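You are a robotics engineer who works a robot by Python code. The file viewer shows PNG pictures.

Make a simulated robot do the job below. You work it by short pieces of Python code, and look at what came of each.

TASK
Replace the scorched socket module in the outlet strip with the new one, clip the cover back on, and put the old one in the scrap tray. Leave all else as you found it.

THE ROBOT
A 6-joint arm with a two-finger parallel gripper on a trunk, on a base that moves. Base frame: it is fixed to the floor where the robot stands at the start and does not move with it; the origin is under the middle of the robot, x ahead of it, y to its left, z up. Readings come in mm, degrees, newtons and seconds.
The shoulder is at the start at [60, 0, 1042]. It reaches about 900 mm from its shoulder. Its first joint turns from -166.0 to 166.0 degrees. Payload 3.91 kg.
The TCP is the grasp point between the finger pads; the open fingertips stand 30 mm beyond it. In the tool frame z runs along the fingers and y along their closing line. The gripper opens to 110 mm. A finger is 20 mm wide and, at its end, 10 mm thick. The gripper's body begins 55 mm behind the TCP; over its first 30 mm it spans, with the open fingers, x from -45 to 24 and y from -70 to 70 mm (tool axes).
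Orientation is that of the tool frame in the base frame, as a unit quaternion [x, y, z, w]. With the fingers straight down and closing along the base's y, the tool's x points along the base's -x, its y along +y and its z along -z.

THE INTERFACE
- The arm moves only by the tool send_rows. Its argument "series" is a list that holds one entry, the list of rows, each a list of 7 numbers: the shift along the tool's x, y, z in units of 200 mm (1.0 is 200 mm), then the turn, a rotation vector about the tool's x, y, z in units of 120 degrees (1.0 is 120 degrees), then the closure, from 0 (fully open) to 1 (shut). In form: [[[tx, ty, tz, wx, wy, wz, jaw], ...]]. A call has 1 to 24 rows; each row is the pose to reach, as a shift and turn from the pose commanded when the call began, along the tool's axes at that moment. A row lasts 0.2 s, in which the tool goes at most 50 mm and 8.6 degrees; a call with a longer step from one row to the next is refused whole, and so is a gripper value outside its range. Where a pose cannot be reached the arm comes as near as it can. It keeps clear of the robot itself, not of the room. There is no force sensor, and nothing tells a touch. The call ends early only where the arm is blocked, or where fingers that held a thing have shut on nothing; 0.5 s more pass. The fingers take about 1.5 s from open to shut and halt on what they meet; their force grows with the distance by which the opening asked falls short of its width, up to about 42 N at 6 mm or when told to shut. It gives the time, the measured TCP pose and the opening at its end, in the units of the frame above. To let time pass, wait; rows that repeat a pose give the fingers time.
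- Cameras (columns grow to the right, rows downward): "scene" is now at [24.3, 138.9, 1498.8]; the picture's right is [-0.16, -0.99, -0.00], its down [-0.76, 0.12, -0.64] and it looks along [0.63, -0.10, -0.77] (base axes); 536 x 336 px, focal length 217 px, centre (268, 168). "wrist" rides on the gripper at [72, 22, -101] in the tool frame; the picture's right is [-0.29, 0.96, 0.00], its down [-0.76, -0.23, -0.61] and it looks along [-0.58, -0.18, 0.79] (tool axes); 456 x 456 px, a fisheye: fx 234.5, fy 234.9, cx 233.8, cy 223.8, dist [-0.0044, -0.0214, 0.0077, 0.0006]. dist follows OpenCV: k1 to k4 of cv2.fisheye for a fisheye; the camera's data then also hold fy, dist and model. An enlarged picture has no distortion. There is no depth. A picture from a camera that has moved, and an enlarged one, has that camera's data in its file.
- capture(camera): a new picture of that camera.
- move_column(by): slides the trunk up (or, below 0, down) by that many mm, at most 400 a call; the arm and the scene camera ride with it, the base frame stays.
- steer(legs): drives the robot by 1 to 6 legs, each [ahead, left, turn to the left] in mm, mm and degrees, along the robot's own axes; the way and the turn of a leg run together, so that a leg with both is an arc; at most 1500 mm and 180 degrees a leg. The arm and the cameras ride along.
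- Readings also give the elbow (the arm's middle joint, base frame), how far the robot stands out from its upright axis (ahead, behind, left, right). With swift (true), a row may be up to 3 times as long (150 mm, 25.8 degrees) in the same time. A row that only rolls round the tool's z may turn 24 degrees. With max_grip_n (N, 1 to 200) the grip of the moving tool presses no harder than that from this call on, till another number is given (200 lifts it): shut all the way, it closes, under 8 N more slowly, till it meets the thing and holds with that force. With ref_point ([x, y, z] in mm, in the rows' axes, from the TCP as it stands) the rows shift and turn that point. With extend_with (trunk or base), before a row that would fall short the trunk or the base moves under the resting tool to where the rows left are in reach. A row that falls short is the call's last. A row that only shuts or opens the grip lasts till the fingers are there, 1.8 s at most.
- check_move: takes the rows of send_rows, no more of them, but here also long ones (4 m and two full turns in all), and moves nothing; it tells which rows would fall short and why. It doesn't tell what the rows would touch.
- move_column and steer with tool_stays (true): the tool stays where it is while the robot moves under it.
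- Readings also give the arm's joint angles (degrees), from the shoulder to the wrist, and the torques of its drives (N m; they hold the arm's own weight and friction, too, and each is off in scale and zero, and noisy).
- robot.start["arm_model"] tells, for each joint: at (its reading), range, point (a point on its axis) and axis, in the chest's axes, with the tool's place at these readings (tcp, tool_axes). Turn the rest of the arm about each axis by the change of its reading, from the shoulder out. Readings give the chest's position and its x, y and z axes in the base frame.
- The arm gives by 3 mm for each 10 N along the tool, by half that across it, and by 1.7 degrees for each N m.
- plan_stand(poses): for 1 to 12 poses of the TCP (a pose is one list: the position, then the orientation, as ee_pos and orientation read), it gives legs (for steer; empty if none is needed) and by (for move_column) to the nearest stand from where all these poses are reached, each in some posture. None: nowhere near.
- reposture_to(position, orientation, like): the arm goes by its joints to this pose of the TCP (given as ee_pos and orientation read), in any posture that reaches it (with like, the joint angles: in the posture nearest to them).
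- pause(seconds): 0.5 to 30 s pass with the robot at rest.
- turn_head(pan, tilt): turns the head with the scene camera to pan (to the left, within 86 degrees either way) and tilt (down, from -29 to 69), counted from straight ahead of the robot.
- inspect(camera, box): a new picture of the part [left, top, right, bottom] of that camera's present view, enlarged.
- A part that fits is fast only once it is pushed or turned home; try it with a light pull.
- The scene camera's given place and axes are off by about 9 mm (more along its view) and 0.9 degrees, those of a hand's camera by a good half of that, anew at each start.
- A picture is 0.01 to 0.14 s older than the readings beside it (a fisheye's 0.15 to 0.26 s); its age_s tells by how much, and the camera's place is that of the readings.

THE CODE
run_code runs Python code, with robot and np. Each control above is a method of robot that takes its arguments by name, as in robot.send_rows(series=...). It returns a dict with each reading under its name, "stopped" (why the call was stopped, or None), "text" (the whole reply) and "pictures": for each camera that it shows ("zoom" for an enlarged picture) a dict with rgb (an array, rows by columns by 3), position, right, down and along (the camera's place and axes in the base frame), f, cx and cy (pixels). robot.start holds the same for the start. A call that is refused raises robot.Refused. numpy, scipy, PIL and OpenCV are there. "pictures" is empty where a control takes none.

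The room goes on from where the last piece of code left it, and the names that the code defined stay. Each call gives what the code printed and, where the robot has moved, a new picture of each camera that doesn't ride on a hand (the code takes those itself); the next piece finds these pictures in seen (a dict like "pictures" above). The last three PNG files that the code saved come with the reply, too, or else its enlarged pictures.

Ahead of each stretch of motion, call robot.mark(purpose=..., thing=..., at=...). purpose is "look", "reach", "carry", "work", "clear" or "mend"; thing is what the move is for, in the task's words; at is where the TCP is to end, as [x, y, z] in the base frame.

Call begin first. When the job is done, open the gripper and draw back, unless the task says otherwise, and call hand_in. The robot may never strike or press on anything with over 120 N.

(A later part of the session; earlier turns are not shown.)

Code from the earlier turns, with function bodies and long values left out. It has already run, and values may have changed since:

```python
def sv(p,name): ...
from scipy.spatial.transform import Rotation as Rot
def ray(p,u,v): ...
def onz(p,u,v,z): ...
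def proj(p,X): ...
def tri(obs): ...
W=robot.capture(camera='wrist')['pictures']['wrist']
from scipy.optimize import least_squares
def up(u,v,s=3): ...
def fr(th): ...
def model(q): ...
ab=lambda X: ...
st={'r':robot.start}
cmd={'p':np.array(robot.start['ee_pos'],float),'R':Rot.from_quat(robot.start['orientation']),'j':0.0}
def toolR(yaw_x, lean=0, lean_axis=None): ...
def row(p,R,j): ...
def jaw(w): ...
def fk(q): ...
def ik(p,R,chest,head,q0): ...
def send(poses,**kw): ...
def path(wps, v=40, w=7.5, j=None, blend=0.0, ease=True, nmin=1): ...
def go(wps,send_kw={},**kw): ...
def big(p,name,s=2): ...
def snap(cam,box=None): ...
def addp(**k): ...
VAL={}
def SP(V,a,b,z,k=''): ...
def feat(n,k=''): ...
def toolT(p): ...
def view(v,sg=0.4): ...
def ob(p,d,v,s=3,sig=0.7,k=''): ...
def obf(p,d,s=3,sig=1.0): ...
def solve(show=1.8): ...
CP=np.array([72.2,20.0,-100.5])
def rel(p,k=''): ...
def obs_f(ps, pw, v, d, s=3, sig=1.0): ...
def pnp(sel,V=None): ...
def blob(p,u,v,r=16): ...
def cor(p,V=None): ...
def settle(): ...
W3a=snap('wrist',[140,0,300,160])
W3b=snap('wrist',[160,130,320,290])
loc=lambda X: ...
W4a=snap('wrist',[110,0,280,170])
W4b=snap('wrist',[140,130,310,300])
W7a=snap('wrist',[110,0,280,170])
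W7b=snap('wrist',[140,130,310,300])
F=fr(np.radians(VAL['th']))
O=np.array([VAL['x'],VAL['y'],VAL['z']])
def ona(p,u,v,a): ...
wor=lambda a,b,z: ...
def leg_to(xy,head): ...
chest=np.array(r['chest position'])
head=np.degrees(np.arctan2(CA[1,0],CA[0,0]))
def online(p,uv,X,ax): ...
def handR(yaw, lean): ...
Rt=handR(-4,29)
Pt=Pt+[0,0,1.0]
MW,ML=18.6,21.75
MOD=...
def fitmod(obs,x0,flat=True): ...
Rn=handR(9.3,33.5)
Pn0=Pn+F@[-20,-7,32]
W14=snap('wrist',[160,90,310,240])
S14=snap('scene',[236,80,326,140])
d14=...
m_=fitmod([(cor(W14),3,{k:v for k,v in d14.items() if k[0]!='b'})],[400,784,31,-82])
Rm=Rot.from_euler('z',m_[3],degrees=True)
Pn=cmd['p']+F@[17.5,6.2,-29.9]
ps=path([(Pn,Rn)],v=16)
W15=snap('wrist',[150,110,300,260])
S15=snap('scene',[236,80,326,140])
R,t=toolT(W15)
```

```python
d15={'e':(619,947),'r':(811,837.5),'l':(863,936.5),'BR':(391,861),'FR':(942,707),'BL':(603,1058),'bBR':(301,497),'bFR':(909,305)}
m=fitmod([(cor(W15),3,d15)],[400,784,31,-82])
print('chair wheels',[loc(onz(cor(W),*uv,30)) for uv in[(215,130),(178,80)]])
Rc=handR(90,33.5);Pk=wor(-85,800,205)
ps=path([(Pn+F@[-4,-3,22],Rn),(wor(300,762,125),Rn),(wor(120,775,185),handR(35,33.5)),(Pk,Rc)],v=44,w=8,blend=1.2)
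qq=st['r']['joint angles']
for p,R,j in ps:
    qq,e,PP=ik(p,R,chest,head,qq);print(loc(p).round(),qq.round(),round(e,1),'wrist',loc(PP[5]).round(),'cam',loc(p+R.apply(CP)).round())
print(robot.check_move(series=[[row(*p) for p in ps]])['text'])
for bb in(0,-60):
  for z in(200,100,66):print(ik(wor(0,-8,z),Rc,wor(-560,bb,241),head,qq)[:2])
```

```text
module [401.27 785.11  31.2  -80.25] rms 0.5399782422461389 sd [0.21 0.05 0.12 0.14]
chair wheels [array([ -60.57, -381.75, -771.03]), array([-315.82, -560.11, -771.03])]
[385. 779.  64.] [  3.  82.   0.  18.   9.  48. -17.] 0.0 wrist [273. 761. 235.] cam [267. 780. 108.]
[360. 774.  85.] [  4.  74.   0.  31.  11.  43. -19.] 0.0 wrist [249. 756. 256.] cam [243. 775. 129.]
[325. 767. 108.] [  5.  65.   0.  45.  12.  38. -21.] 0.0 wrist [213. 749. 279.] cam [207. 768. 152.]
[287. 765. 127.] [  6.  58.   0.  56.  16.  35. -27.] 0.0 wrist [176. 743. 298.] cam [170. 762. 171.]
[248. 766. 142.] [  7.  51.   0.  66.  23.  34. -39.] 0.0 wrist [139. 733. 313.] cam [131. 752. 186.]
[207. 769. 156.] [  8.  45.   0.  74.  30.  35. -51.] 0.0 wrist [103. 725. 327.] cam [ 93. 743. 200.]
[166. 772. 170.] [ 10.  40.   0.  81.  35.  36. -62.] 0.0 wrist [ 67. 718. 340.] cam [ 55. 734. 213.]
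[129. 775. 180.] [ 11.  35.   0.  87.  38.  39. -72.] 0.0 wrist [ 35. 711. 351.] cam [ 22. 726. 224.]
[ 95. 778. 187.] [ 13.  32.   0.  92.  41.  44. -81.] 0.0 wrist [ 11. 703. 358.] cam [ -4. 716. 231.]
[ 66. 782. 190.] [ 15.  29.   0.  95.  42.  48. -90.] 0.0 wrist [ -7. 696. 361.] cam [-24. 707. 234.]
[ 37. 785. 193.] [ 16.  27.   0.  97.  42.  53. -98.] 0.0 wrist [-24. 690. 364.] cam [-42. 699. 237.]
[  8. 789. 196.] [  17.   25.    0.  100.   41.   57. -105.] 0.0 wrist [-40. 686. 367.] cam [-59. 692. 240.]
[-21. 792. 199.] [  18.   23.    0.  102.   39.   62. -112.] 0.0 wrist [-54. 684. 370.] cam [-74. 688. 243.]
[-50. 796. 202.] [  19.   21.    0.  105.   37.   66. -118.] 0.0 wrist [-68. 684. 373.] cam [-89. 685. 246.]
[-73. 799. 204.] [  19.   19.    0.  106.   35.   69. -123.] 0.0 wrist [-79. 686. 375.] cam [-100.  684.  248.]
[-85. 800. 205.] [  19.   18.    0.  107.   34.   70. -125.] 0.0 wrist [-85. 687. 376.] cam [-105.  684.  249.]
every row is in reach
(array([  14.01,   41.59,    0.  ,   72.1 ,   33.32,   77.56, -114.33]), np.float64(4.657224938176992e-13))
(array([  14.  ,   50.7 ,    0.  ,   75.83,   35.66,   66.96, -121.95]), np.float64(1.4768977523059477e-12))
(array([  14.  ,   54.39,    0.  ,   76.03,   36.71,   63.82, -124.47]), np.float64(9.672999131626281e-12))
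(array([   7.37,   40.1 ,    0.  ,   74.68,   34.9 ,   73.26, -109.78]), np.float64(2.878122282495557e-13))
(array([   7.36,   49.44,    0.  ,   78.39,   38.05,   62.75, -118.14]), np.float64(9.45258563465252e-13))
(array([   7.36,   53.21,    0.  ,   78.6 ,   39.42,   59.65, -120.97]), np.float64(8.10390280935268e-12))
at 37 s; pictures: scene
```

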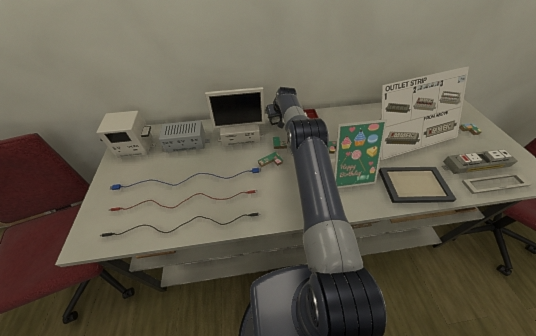

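```python
robot.mark(purpose='carry',thing='new socket module',at=wor(0,-8,68).tolist())
send([(Pn+[0,0,5],Rn,1.0)]+ps)
Z16=snap('scene',[262,95,332,139]);big(Z16,'a.png',2)
ch0=np.array(st['r']['chest position']);CA=np.array(st['r']['chest axes']).T;h0=np.degrees(np.arctan2(CA[1,0],CA[0,0]))
leg,d=leg_to(wor(-560,10,0),st['r']['robot x, y, heading'][2]);print(leg)
r=robot.steer(legs=[leg]);st['r']=r;print(r['text'])
chest=np.array(r['chest position']);CA=np.array(r['chest axes']).T;head=np.degrees(np.arctan2(CA[1,0],CA[0,0]))
H=Rot.from_euler('z',head-h0,degrees=True)
cmd['p']=H.apply(cmd['p']-ch0*[1,1,0])+chest*[1,1,0];cmd['R']=H*cmd['R']
W16=snap('wrist',[150,110,300,260]);big(W16,'b.png',3)
S16=snap('scene',[232,125,342,195]);big(S16,'c.png',3)
print(loc(chest),h0,head,loc(cmd['p']),loc(r['ee_pos']),loc(toolT(W16)[1]))
```

```text
t 40.9 pos [848.9, 659.2, 1005.4] err [-0.2  1.4 -0.6] dR [0.17, -0.0, 0.01] w 36.8 stop None 
  q [19.4, 18.1, 0.0, 107.5, 33.8, 70.3, -125.3] tau [-0.8, -10.6, -0.27, -5.28, 0.47, 0.52, -0.03]
[-89.1351643340334, -782.3037518153945, 0.0]
time: 45.2
ee_pos: [506.5, -69.8, 1007.4]
orientation: [-0.555, 0.779, 0.168, 0.236]
width: 36.8
joint angles: [19.5, 18.2, 0.0, 107.5, 33.8, 70.3, -125.4]
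joint torques: [-0.16, -11.1, -0.02, -4.79, 0.46, 0.4, -0.12]
elbow: [269.4, -20.8, 1398.0]
trunk travel left (down, up): [-482.0, 108.0]
robot x, y, heading: [146.1, 55.8, -18.6]
stands out: [438.0, 296.0, 296.0, 296.0]
chest position: [145.3, 53.2, 1041.9]
chest axes: [[0.9472, -0.3205, -0.0004], [0.3205, 0.9472, -0.0005], [0.0005, 0.0003, 1.0]]
head pan, tilt: [-9.2, 50.1]
[-549.53   -3.1   240.87] -18.96583598546359 -18.694056397525614 [-167.71    1.57  205.  ] [-167.98    0.12  206.37] [-168.65    0.73  204.63]
at 45 s; pictures: scene, a.png, b.png, c.png
```

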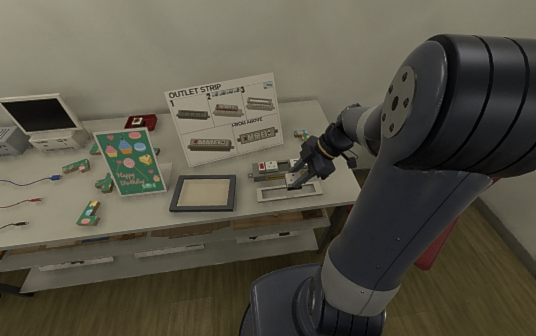

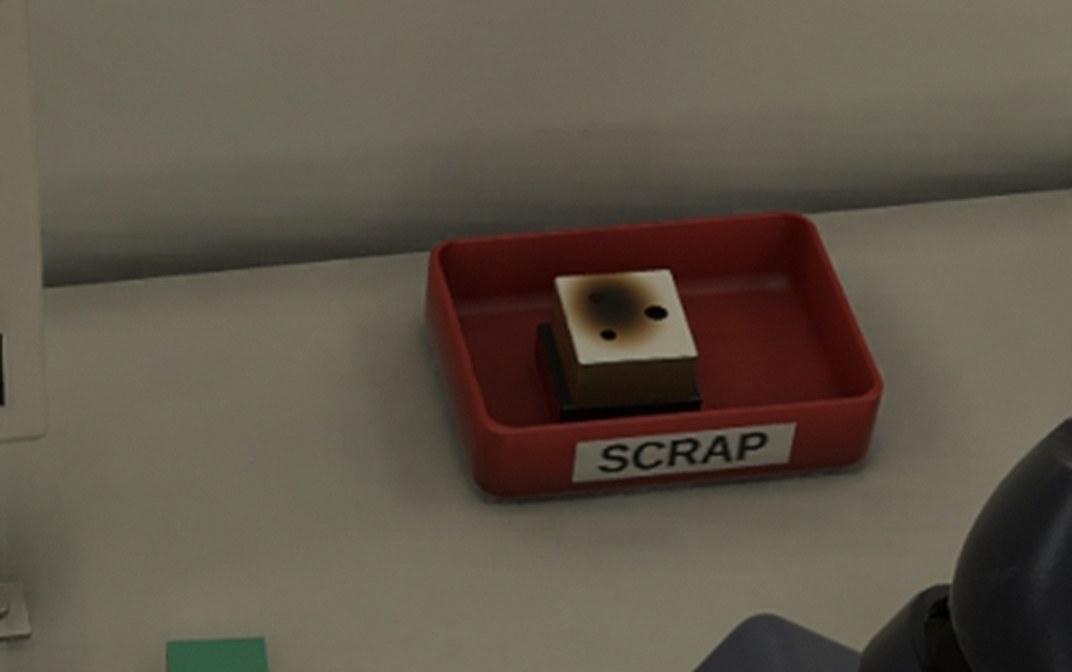

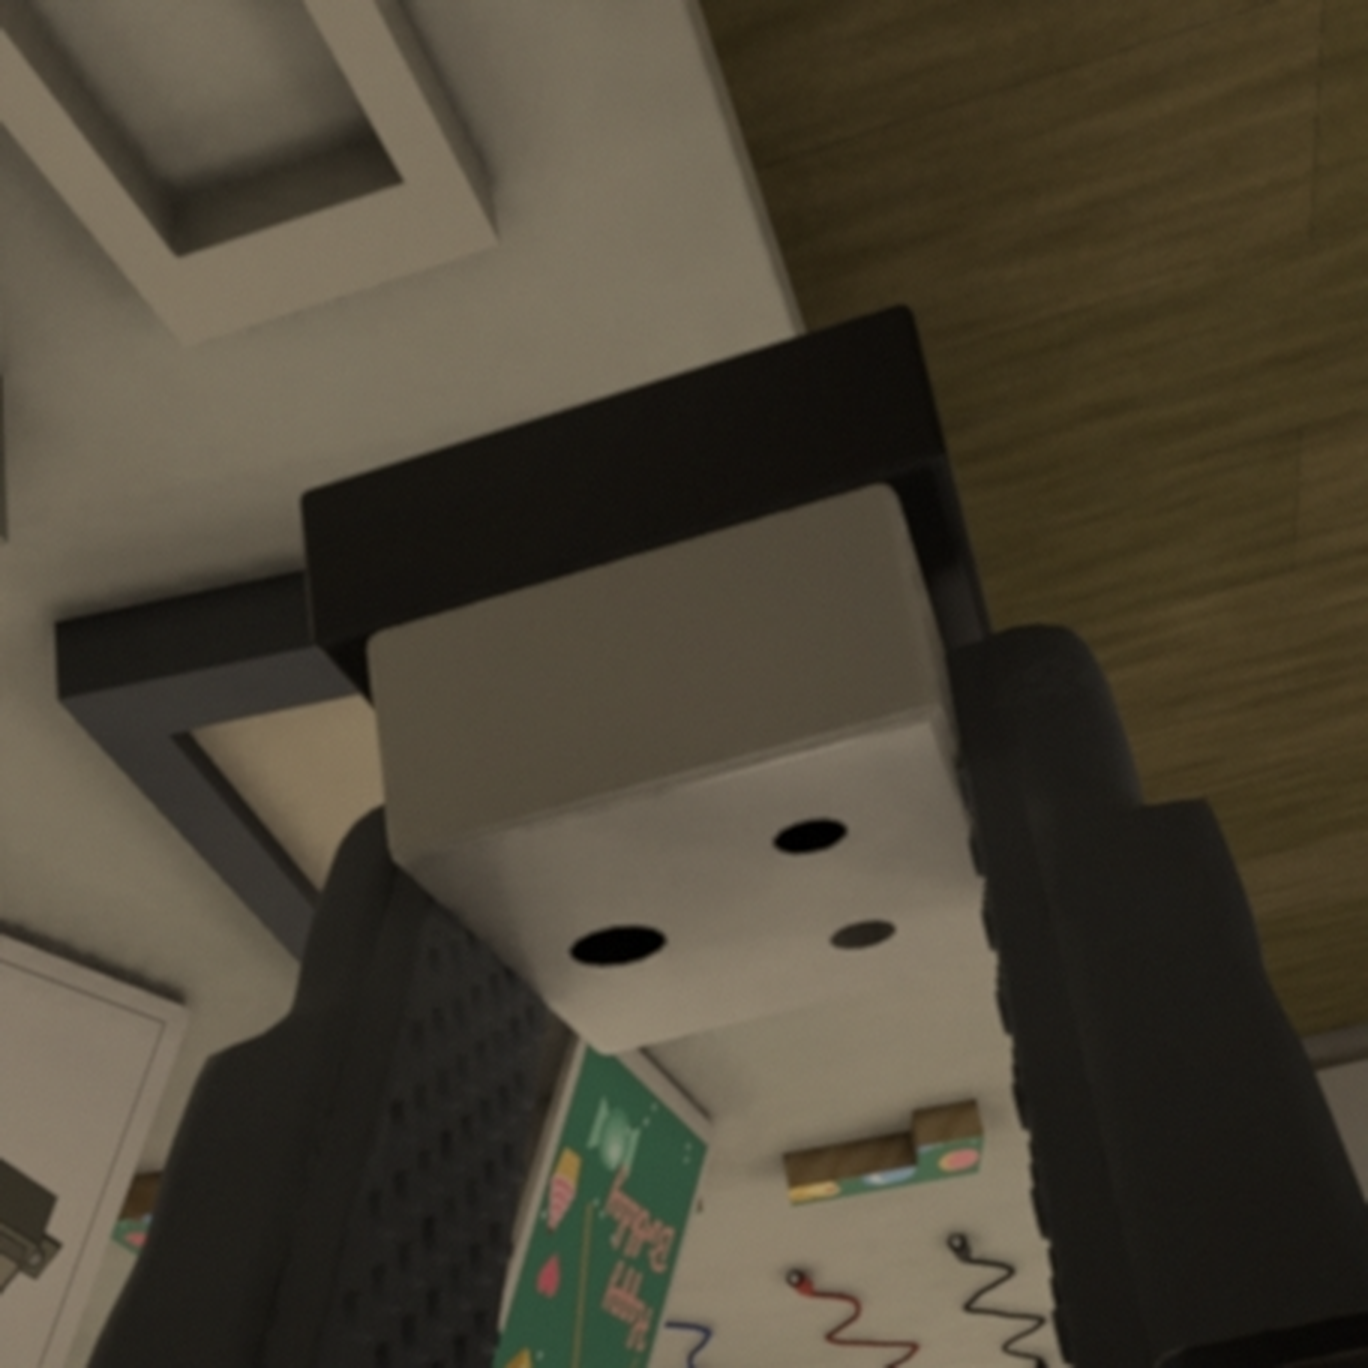

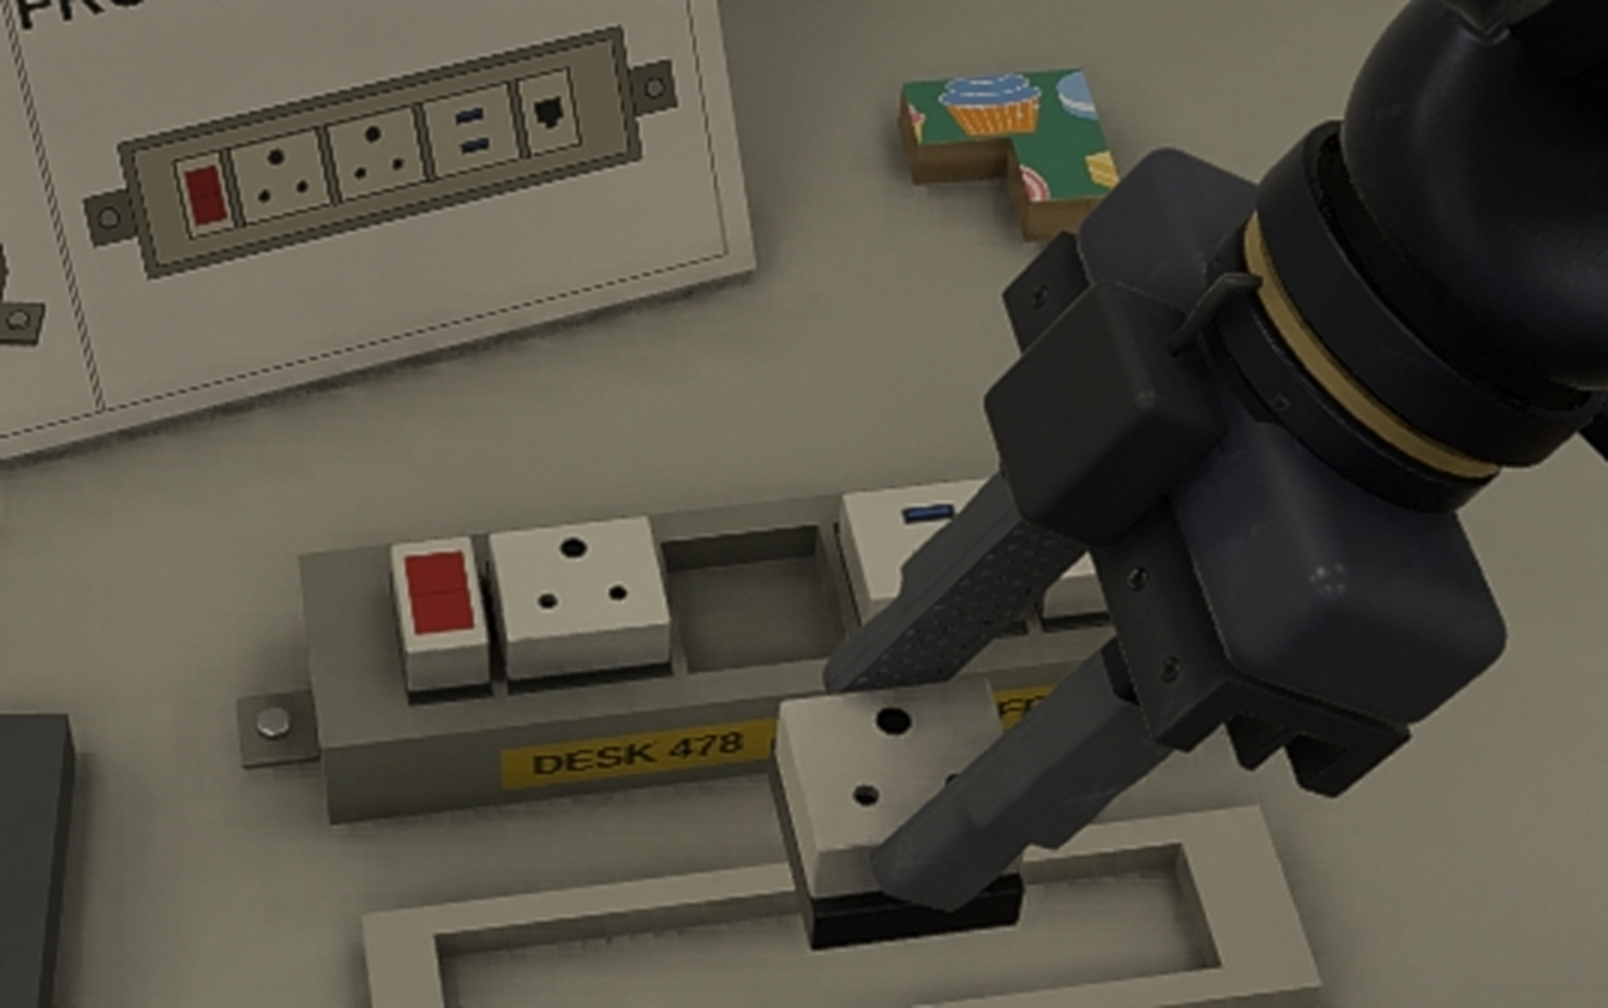

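```python
c=cor(S16)
for n,uv in {'m1.e':(573,548),'m1.l':(547,601),'m1.r':(618,593),'h.BL':(299,555),'h0.FL':(331,824)}.items():
    X=feat(n)(VAL);print(n,loc(onz(c,*up(*uv),X[2]))-loc(X))
R,t=toolT(W15);mt=R.T@(wor(*m[:3])-t);mR=Rot.from_matrix(R.T@F)*Rot.from_euler('z',m[3],degrees=True);print(mt,mR.as_matrix())
Ri=Rot.from_matrix(F)*mR.inv();print(np.degrees((Ri*Rc.inv()).as_rotvec())@F)
Ri=handR(89.9,33.3)
Ph=wor(0,4.95,52.4+36)-Ri.apply(mt);print(loc(Ph))
robot.mark(purpose='carry',thing='new socket module',at=(Ph-[0,0,36]).tolist())
go([(Ph+F@[-10,0,35],Ri),(Ph,Ri)],v=36,blend=0.9);settle()
W17a=snap('wrist',[100,0,280,180]);big(W17a,'a.png',3)
W17b=snap('wrist',[150,110,300,260]);big(W17b,'b.png',3)
S17=snap('scene',[240,135,320,185]);big(S17,'c.png',3)
R,t=toolT(W17b);print(loc(t+R@mt))
```

```text
m1.e [-0.02 -0.12  0.  ]
m1.l [0.02 0.02 0.  ]
m1.r [-0.01 -0.18  0.  ]
h.BL [-0.24 -0.03  0.  ]
h0.FL [-0.07 -0.16  0.  ]
[-1.52  0.4  19.58] [[-0.01 -0.84 -0.55]
 [-1.    0.01  0.  ]
 [ 0.    0.55 -0.84]]
[-0.26  0.08 -0.4 ]
[  0.38  -7.07 103.93]
t 47.2 pos [663.9, -132.4, 904.1] err [ 0.9 -0.2 -0.9] dR [0.27, -0.27, -0.06] w 36.8 stop None 
  q [14.2, 49.0, 0.0, 78.6, 36.2, 66.0, -122.7] tau [-0.46, -21.15, -0.11, -4.52, 0.4, 0.31, -0.01]
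  settled t 47.7 [663.6, -132.3, 904.5] err [ 0.6 -0.1 -0.5] w 36.8 tau [0.26, -20.18, 0.02, -4.66, 0.49, 0.4, -0.1]
[-0.19  3.76 87.19]
at 48 s; pictures: scene, a.png, b.png, c.png
```

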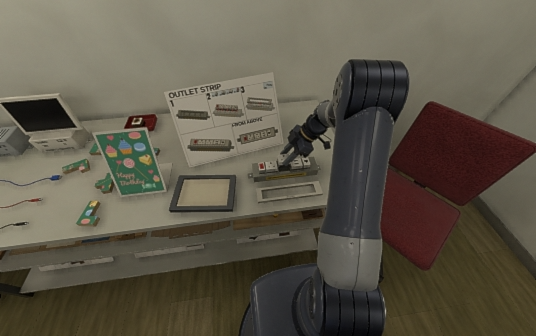

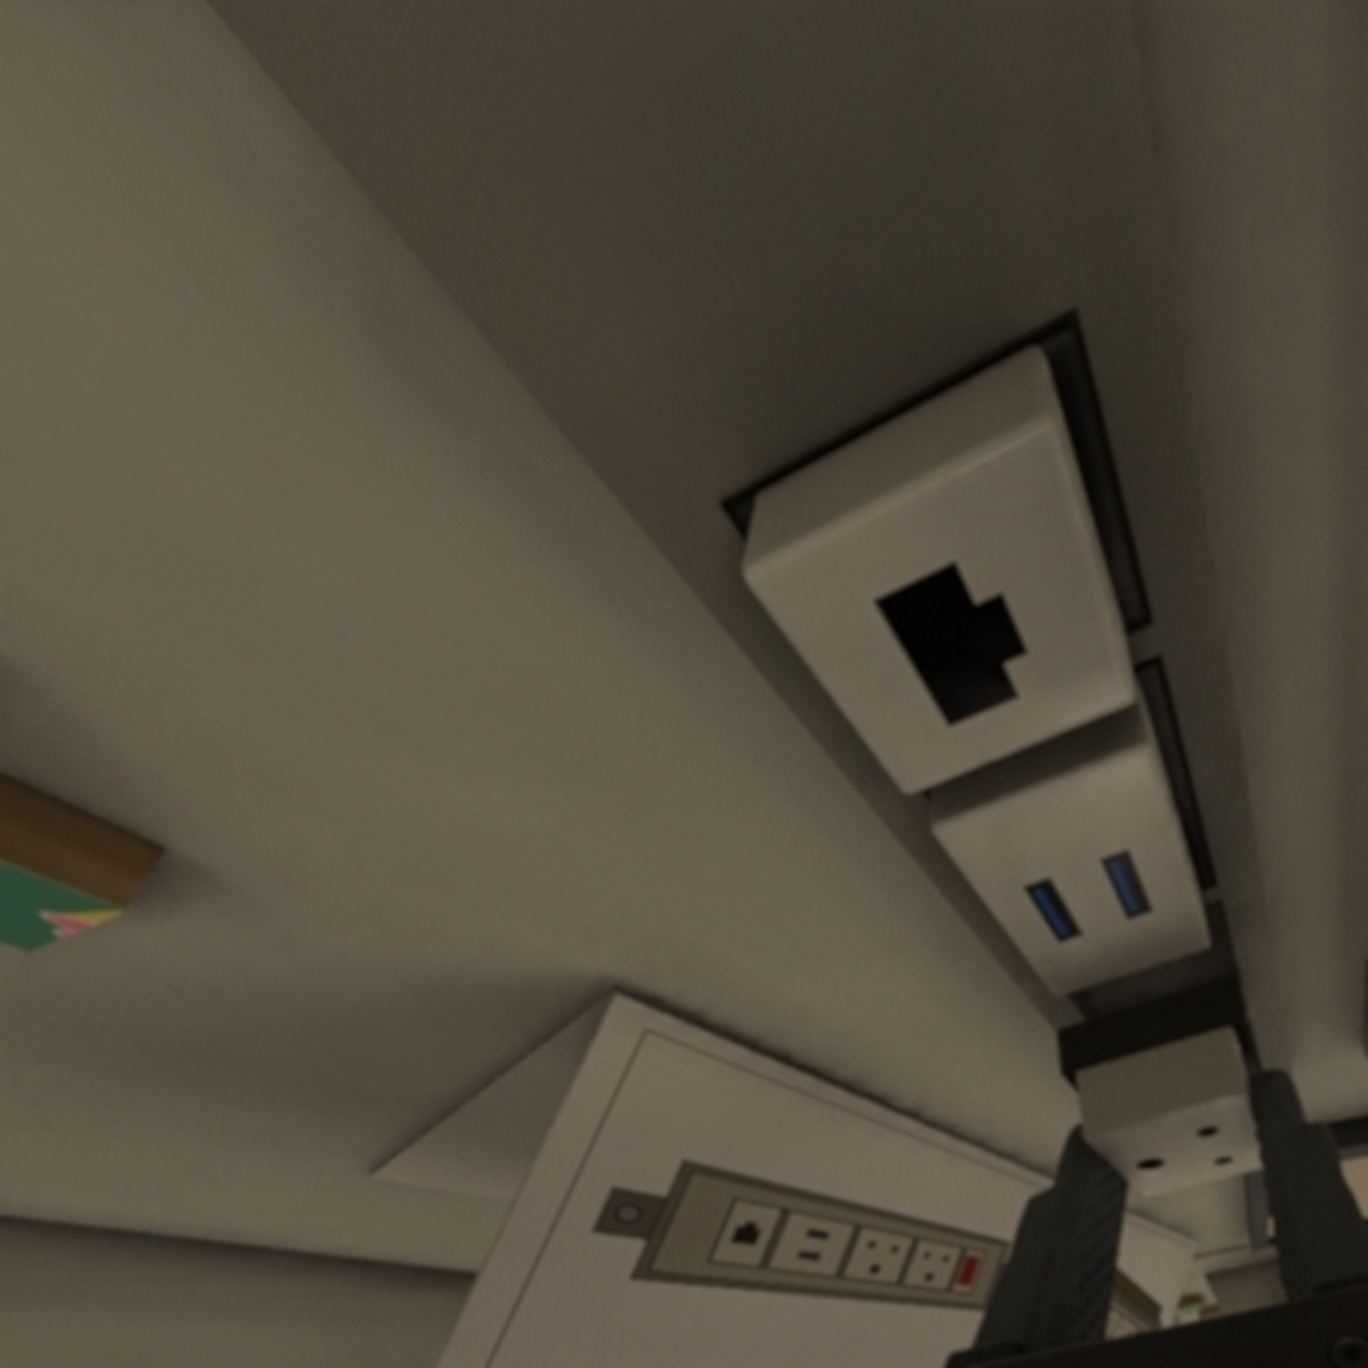

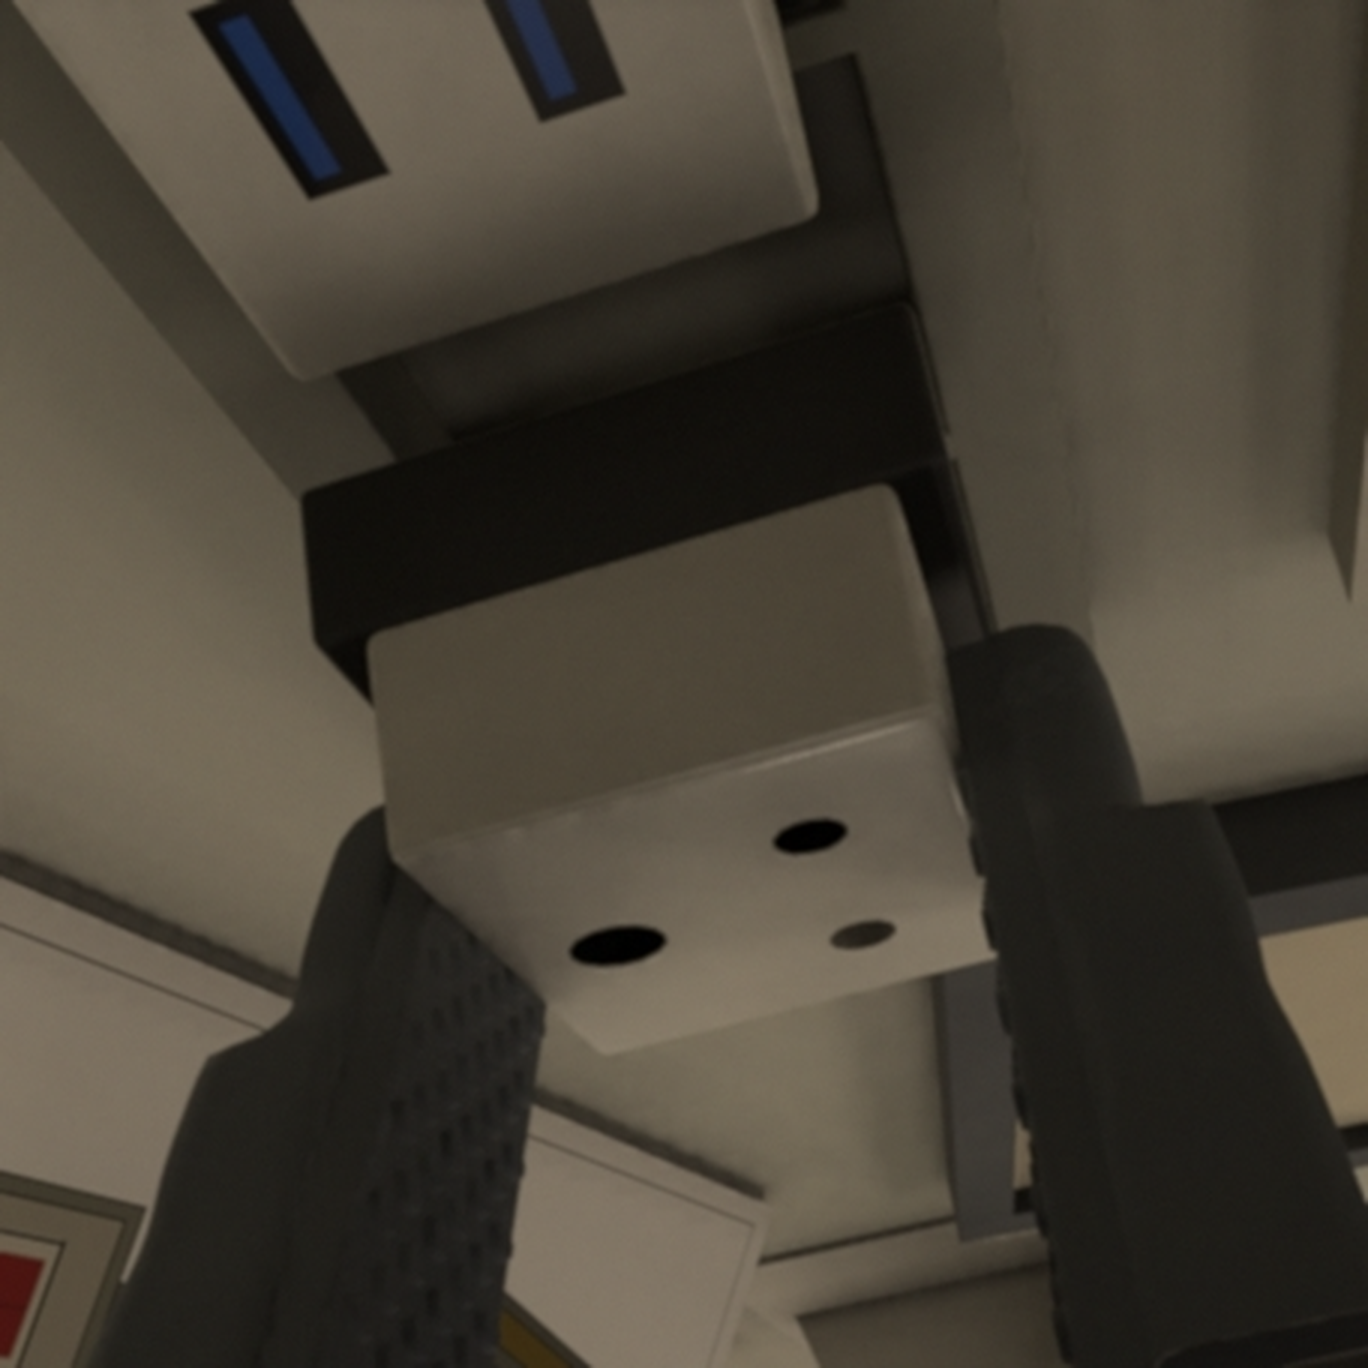

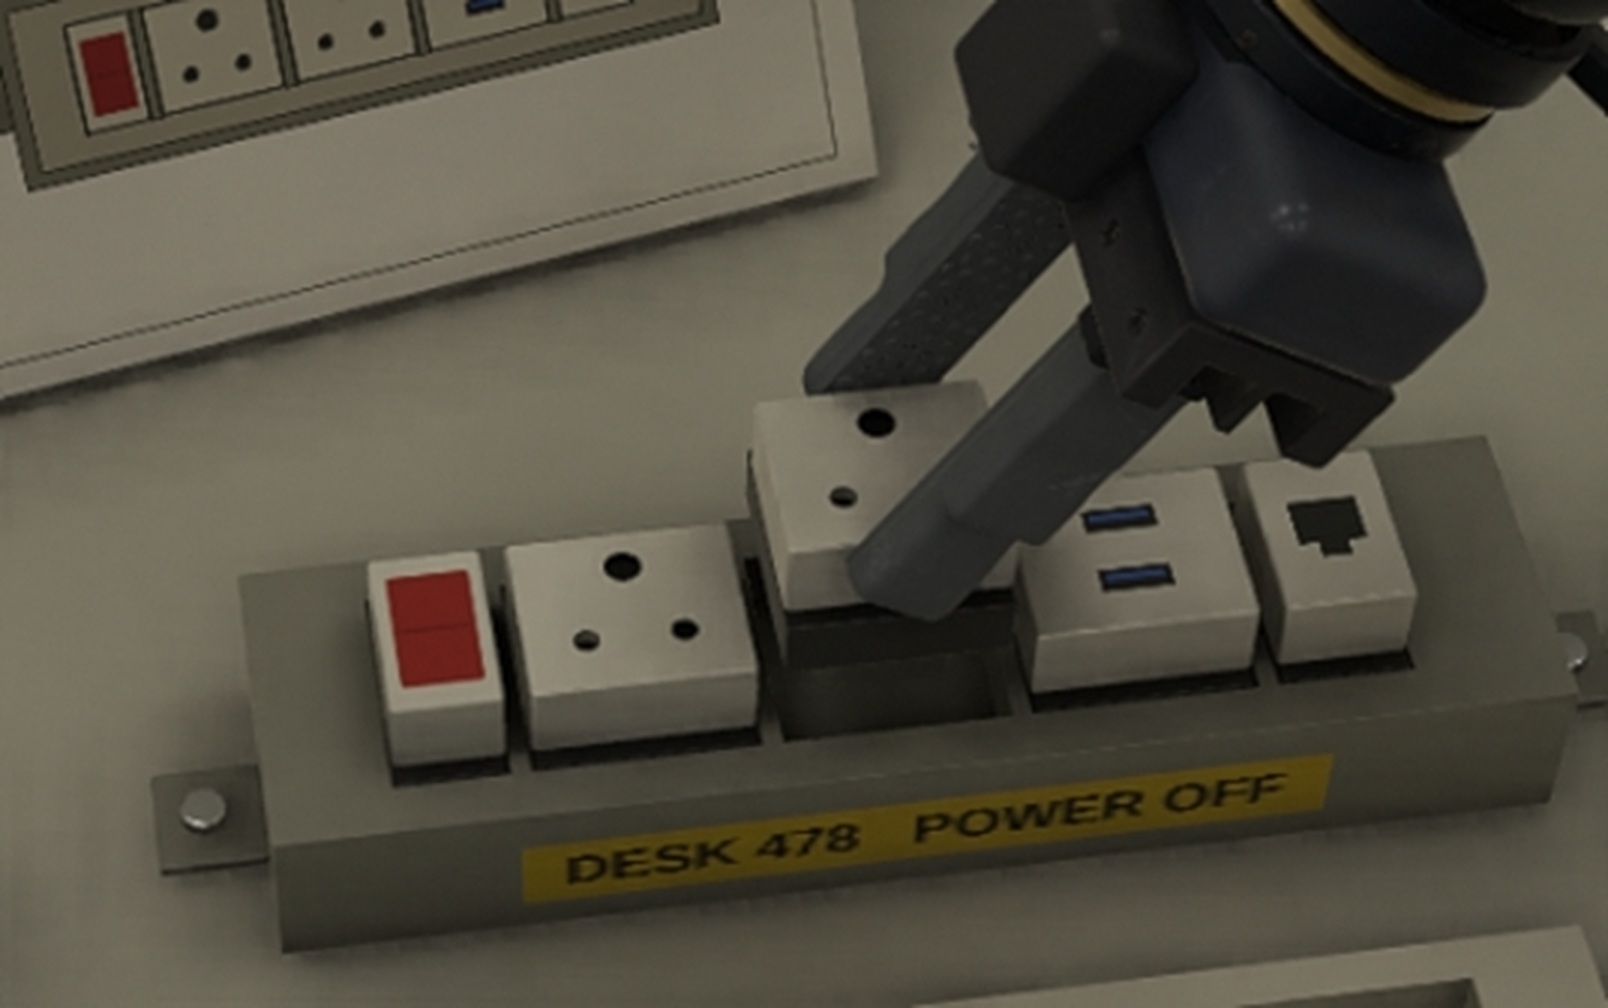

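```python
def bp(p,v,uv,z): 
    dv=np.array([VAL[f'{v}d{i}'] for i in range(3)]);return loc(onz(cor(p),*up(*uv),O[2]+z+dv[2])-dv)
EX={}
src=[(W3a,'v3',{'nBR':(491,797),'nFR':(576,762),'nBL':(542,934),'nFL':(622,902),'u1BR':(601,1163),'u2FR':(739,1114)}),
(W4a,'v4',{'nBR':(620,783),'nFR':(722,738),'nBL':(688,949),'nFL':(782,913),'u1BR':(764,1210),'u2FR':(921,1158)}),
(W7a,'v7',{'nBR':(582,695),'nFR':(690,646),'nBL':(657,877),'nFL':(755,837),'u1BR':(741,1158),'u2FR':(904,1103)}),
(W3b,'v3',{'u1BL':(340,120),'u1FL':(400,100),'u2BL':(513,63),'u2FL':(575,43)}),
(W4b,'v4',{'u1BR':(339,62),'u1BL':(428,269),'u1FL':(501,247),'u2BL':(636,207),'u2FL':(712,184)}),
(W7b,'v7',{'u1BL':(390,185),'u1FL':(465,161),'u2BL':(605,118),'u2FL':(683,94)})]
for p,v,d in src:
    for n,uv in d.items():EX.setdefault(n,[]).append(bp(p,v,uv,VAL['mh']))
for n in EX:print(n,np.mean(EX[n],0),np.std(EX[n],0));EX[n]=np.mean(EX[n],0)
EX.update(pFR=np.array([-23.3,-17.1,35.06]),pFL=np.array([-23.3,27.3,35.06]))
PT=lambda n:wor(*EX[n]) if n in EX else feat(n)(VAL)
def shift(p,x):
    p=dict(p);Rr=Rot.from_rotvec(np.radians(x[3:]));p['position']=p['position']+x[:3]
    for k in('right','down','along'):p[k]=Rr.apply(p[k])
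    return p
def reg(obs,sp=1.5,sr=0.2):
    def f(x):return np.r_[np.concatenate([(proj(shift(cor(p),x),PT(n))[0]-up(*uv,s))/0.5 for p,s,d in obs for n,uv in d.items()]),x[:3]/sp,x[3:]/sr]
    s=least_squares(f,np.zeros(6),loss='soft_l1',f_scale=2);print('reg',F.T@s.x[:3],F.T@s.x[3:],'rms',s.fun[:-6].std()*.5,np.abs(s.fun[:-6]).max()*.5);return s.x
xw=reg([(W17a,3,{'nBR':(875,601),'nFR':(955,563),'nBL':(950,726),'nFL':(1018,696),'u2FR':(1128,850)}),(W17b,3,{'u1BR':(190,13),'u1BL':(311,200),'u1FL':(390,173),'u2BL':(542,123),'u2FL':(626,93),'pFR':(856,53)})])
xs=reg([(S17,3,{'m1.e':(622,566.5),'m1.l':(586,640),'m1.r':(684.5,629),'h.BL':(238,576),'h0.FL':(283,953),'h0.FR':(1549,801),'h.BR':(1485,436),'pFL':(783,741),'pFR':(1012,714),'m1.BL':(505,547),'m1.BR':(724,521)})])
d17={'e':(618.3,945.3),'r':(810.3,836),'l':(863,934.3),'BR':(390,860),'FR':(941,706),'BL':(603,1056),'bBR':(300,495),'bFR':(909,303)}
ds={'e':(876,422.5),'l':(843.5,496),'BL':(753,404),'BR':(979,380),'FL':(787,552),'bFL':(783,670)}
m17=fitmod([(shift(cor(W17b),xw),3,d17)],[0,5,88,0],flat=False)
m17=fitmod([(shift(cor(W17b),xw),3,d17)],[0,5,88,0],flat=True)
m17=fitmod([(shift(cor(W17b),xw),3,d17),(shift(cor(S17),xs),3,ds)],[0,5,88,0],flat=True)
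m17=fitmod([(shift(cor(W17b),xw),3,d17),(shift(cor(S17),xs),3,ds)],[0,5,88,0],flat=False)
for n in'el':X,e=tri([(shift(cor(W17b),xw),*up(*d17[n])),(shift(cor(S17),xs),*up(*ds[n]))]);print(n,loc(X)-MOD[n],e[0])
```

```text
nBR [  7.27 -90.49  52.37] [0.08 0.06 0.  ]
nFR [ -3.49 -90.53  52.37] [0.04 0.09 0.  ]
nBL [  7.25 -76.96  52.37] [0.06 0.04 0.  ]
nFL [ -3.41 -77.    52.37] [0.03 0.05 0.  ]
u1BR [ 10.8  -50.9   52.37] [0.06 0.06 0.  ]
u2FR [ -9.53 -50.96  52.37] [0.01 0.   0.  ]
u1BL [ 10.9  -36.7   52.37] [0.04 0.02 0.  ]
u1FL [  5.54 -36.72  52.37] [0.04 0.02 0.  ]
u2BL [ -4.23 -36.7   52.37] [0.01 0.03 0.  ]
u2FL [ -9.57 -36.69  52.37] [0.03 0.02 0.  ]
reg [-0.26  0.18 -0.29] [ 0.31  0.2  -0.1 ] rms 0.4154836990225261 1.3711713301557715
reg [ 0.01  0.19 -0.54] [-0.01 -0.03 -0.01] rms 0.2071799793165993 0.4323430024920185
module [-0.44  4.06 87.42  0.46  0.41  0.26] rms 0.465288115868214 sd [0.05 0.18 0.11 0.15 0.15 0.13]
module [-0.44  4.17 87.32  0.27] rms 0.597562665572373 sd [0.07 0.22 0.13 0.15]
module [-0.18  5.57 86.51  0.15] rms 0.9802189016106828 sd [0.09 0.18 0.13 0.22]
module [-0.18  5.55 86.54  0.21  0.3   0.04] rms 0.9630176141003876 sd [0.09 0.18 0.13 0.27 0.3  0.25]
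e [-0.36  5.76 86.61] 0.1795412011012189
l [-0.41  5.7  86.82] 0.15335737265042027
at 48 s; pictures: none, as the robot has not moved
```

```python
mt=mt+Ri.inv().apply(F@[0,1.5,-0.7])
c0=cmd['p']+Ri.apply(mt)
Ri=Rot.from_rotvec(np.radians(F@[-0.2,-0.1,-0.25]))*Ri
P1=c0+F@[0.4,-0.6,-19.5]-Ri.apply(mt)
send([(P1+[0,0,z],Ri,1.0) for z in(13,5,1,0)]);settle()
W18a=snap('wrist',[120,10,270,160]);big(W18a,'a.png',3)
W18b=snap('wrist',[150,110,300,260]);big(W18b,'b.png',3)
S18=snap('scene',[240,135,320,185]);big(S18,'c.png',3)
R,t=toolT(W18b);print(loc(t+R@mt))
```

```text
t 48.7 pos [663.8, -133.3, 885.4] err [ 0.6 -0.5 -0.1] dR [0.27, -0.05, -0.01] w 36.8 stop None 
  q [14.1, 50.9, 0.0, 78.9, 36.6, 64.0, -123.6] tau [-0.25, -20.24, 0.03, -4.78, 0.5, 0.36, -0.09]
  settled t 49.2 [663.8, -133.3, 885.5] err [ 0.6 -0.5 -0. ] w 36.8 tau [0.19, -20.7, -0.48, -4.3, 0.43, 0.42, -0.07]
[-0.28  4.56 68.96]
at 49 s; pictures: scene, a.png, b.png, c.png
```

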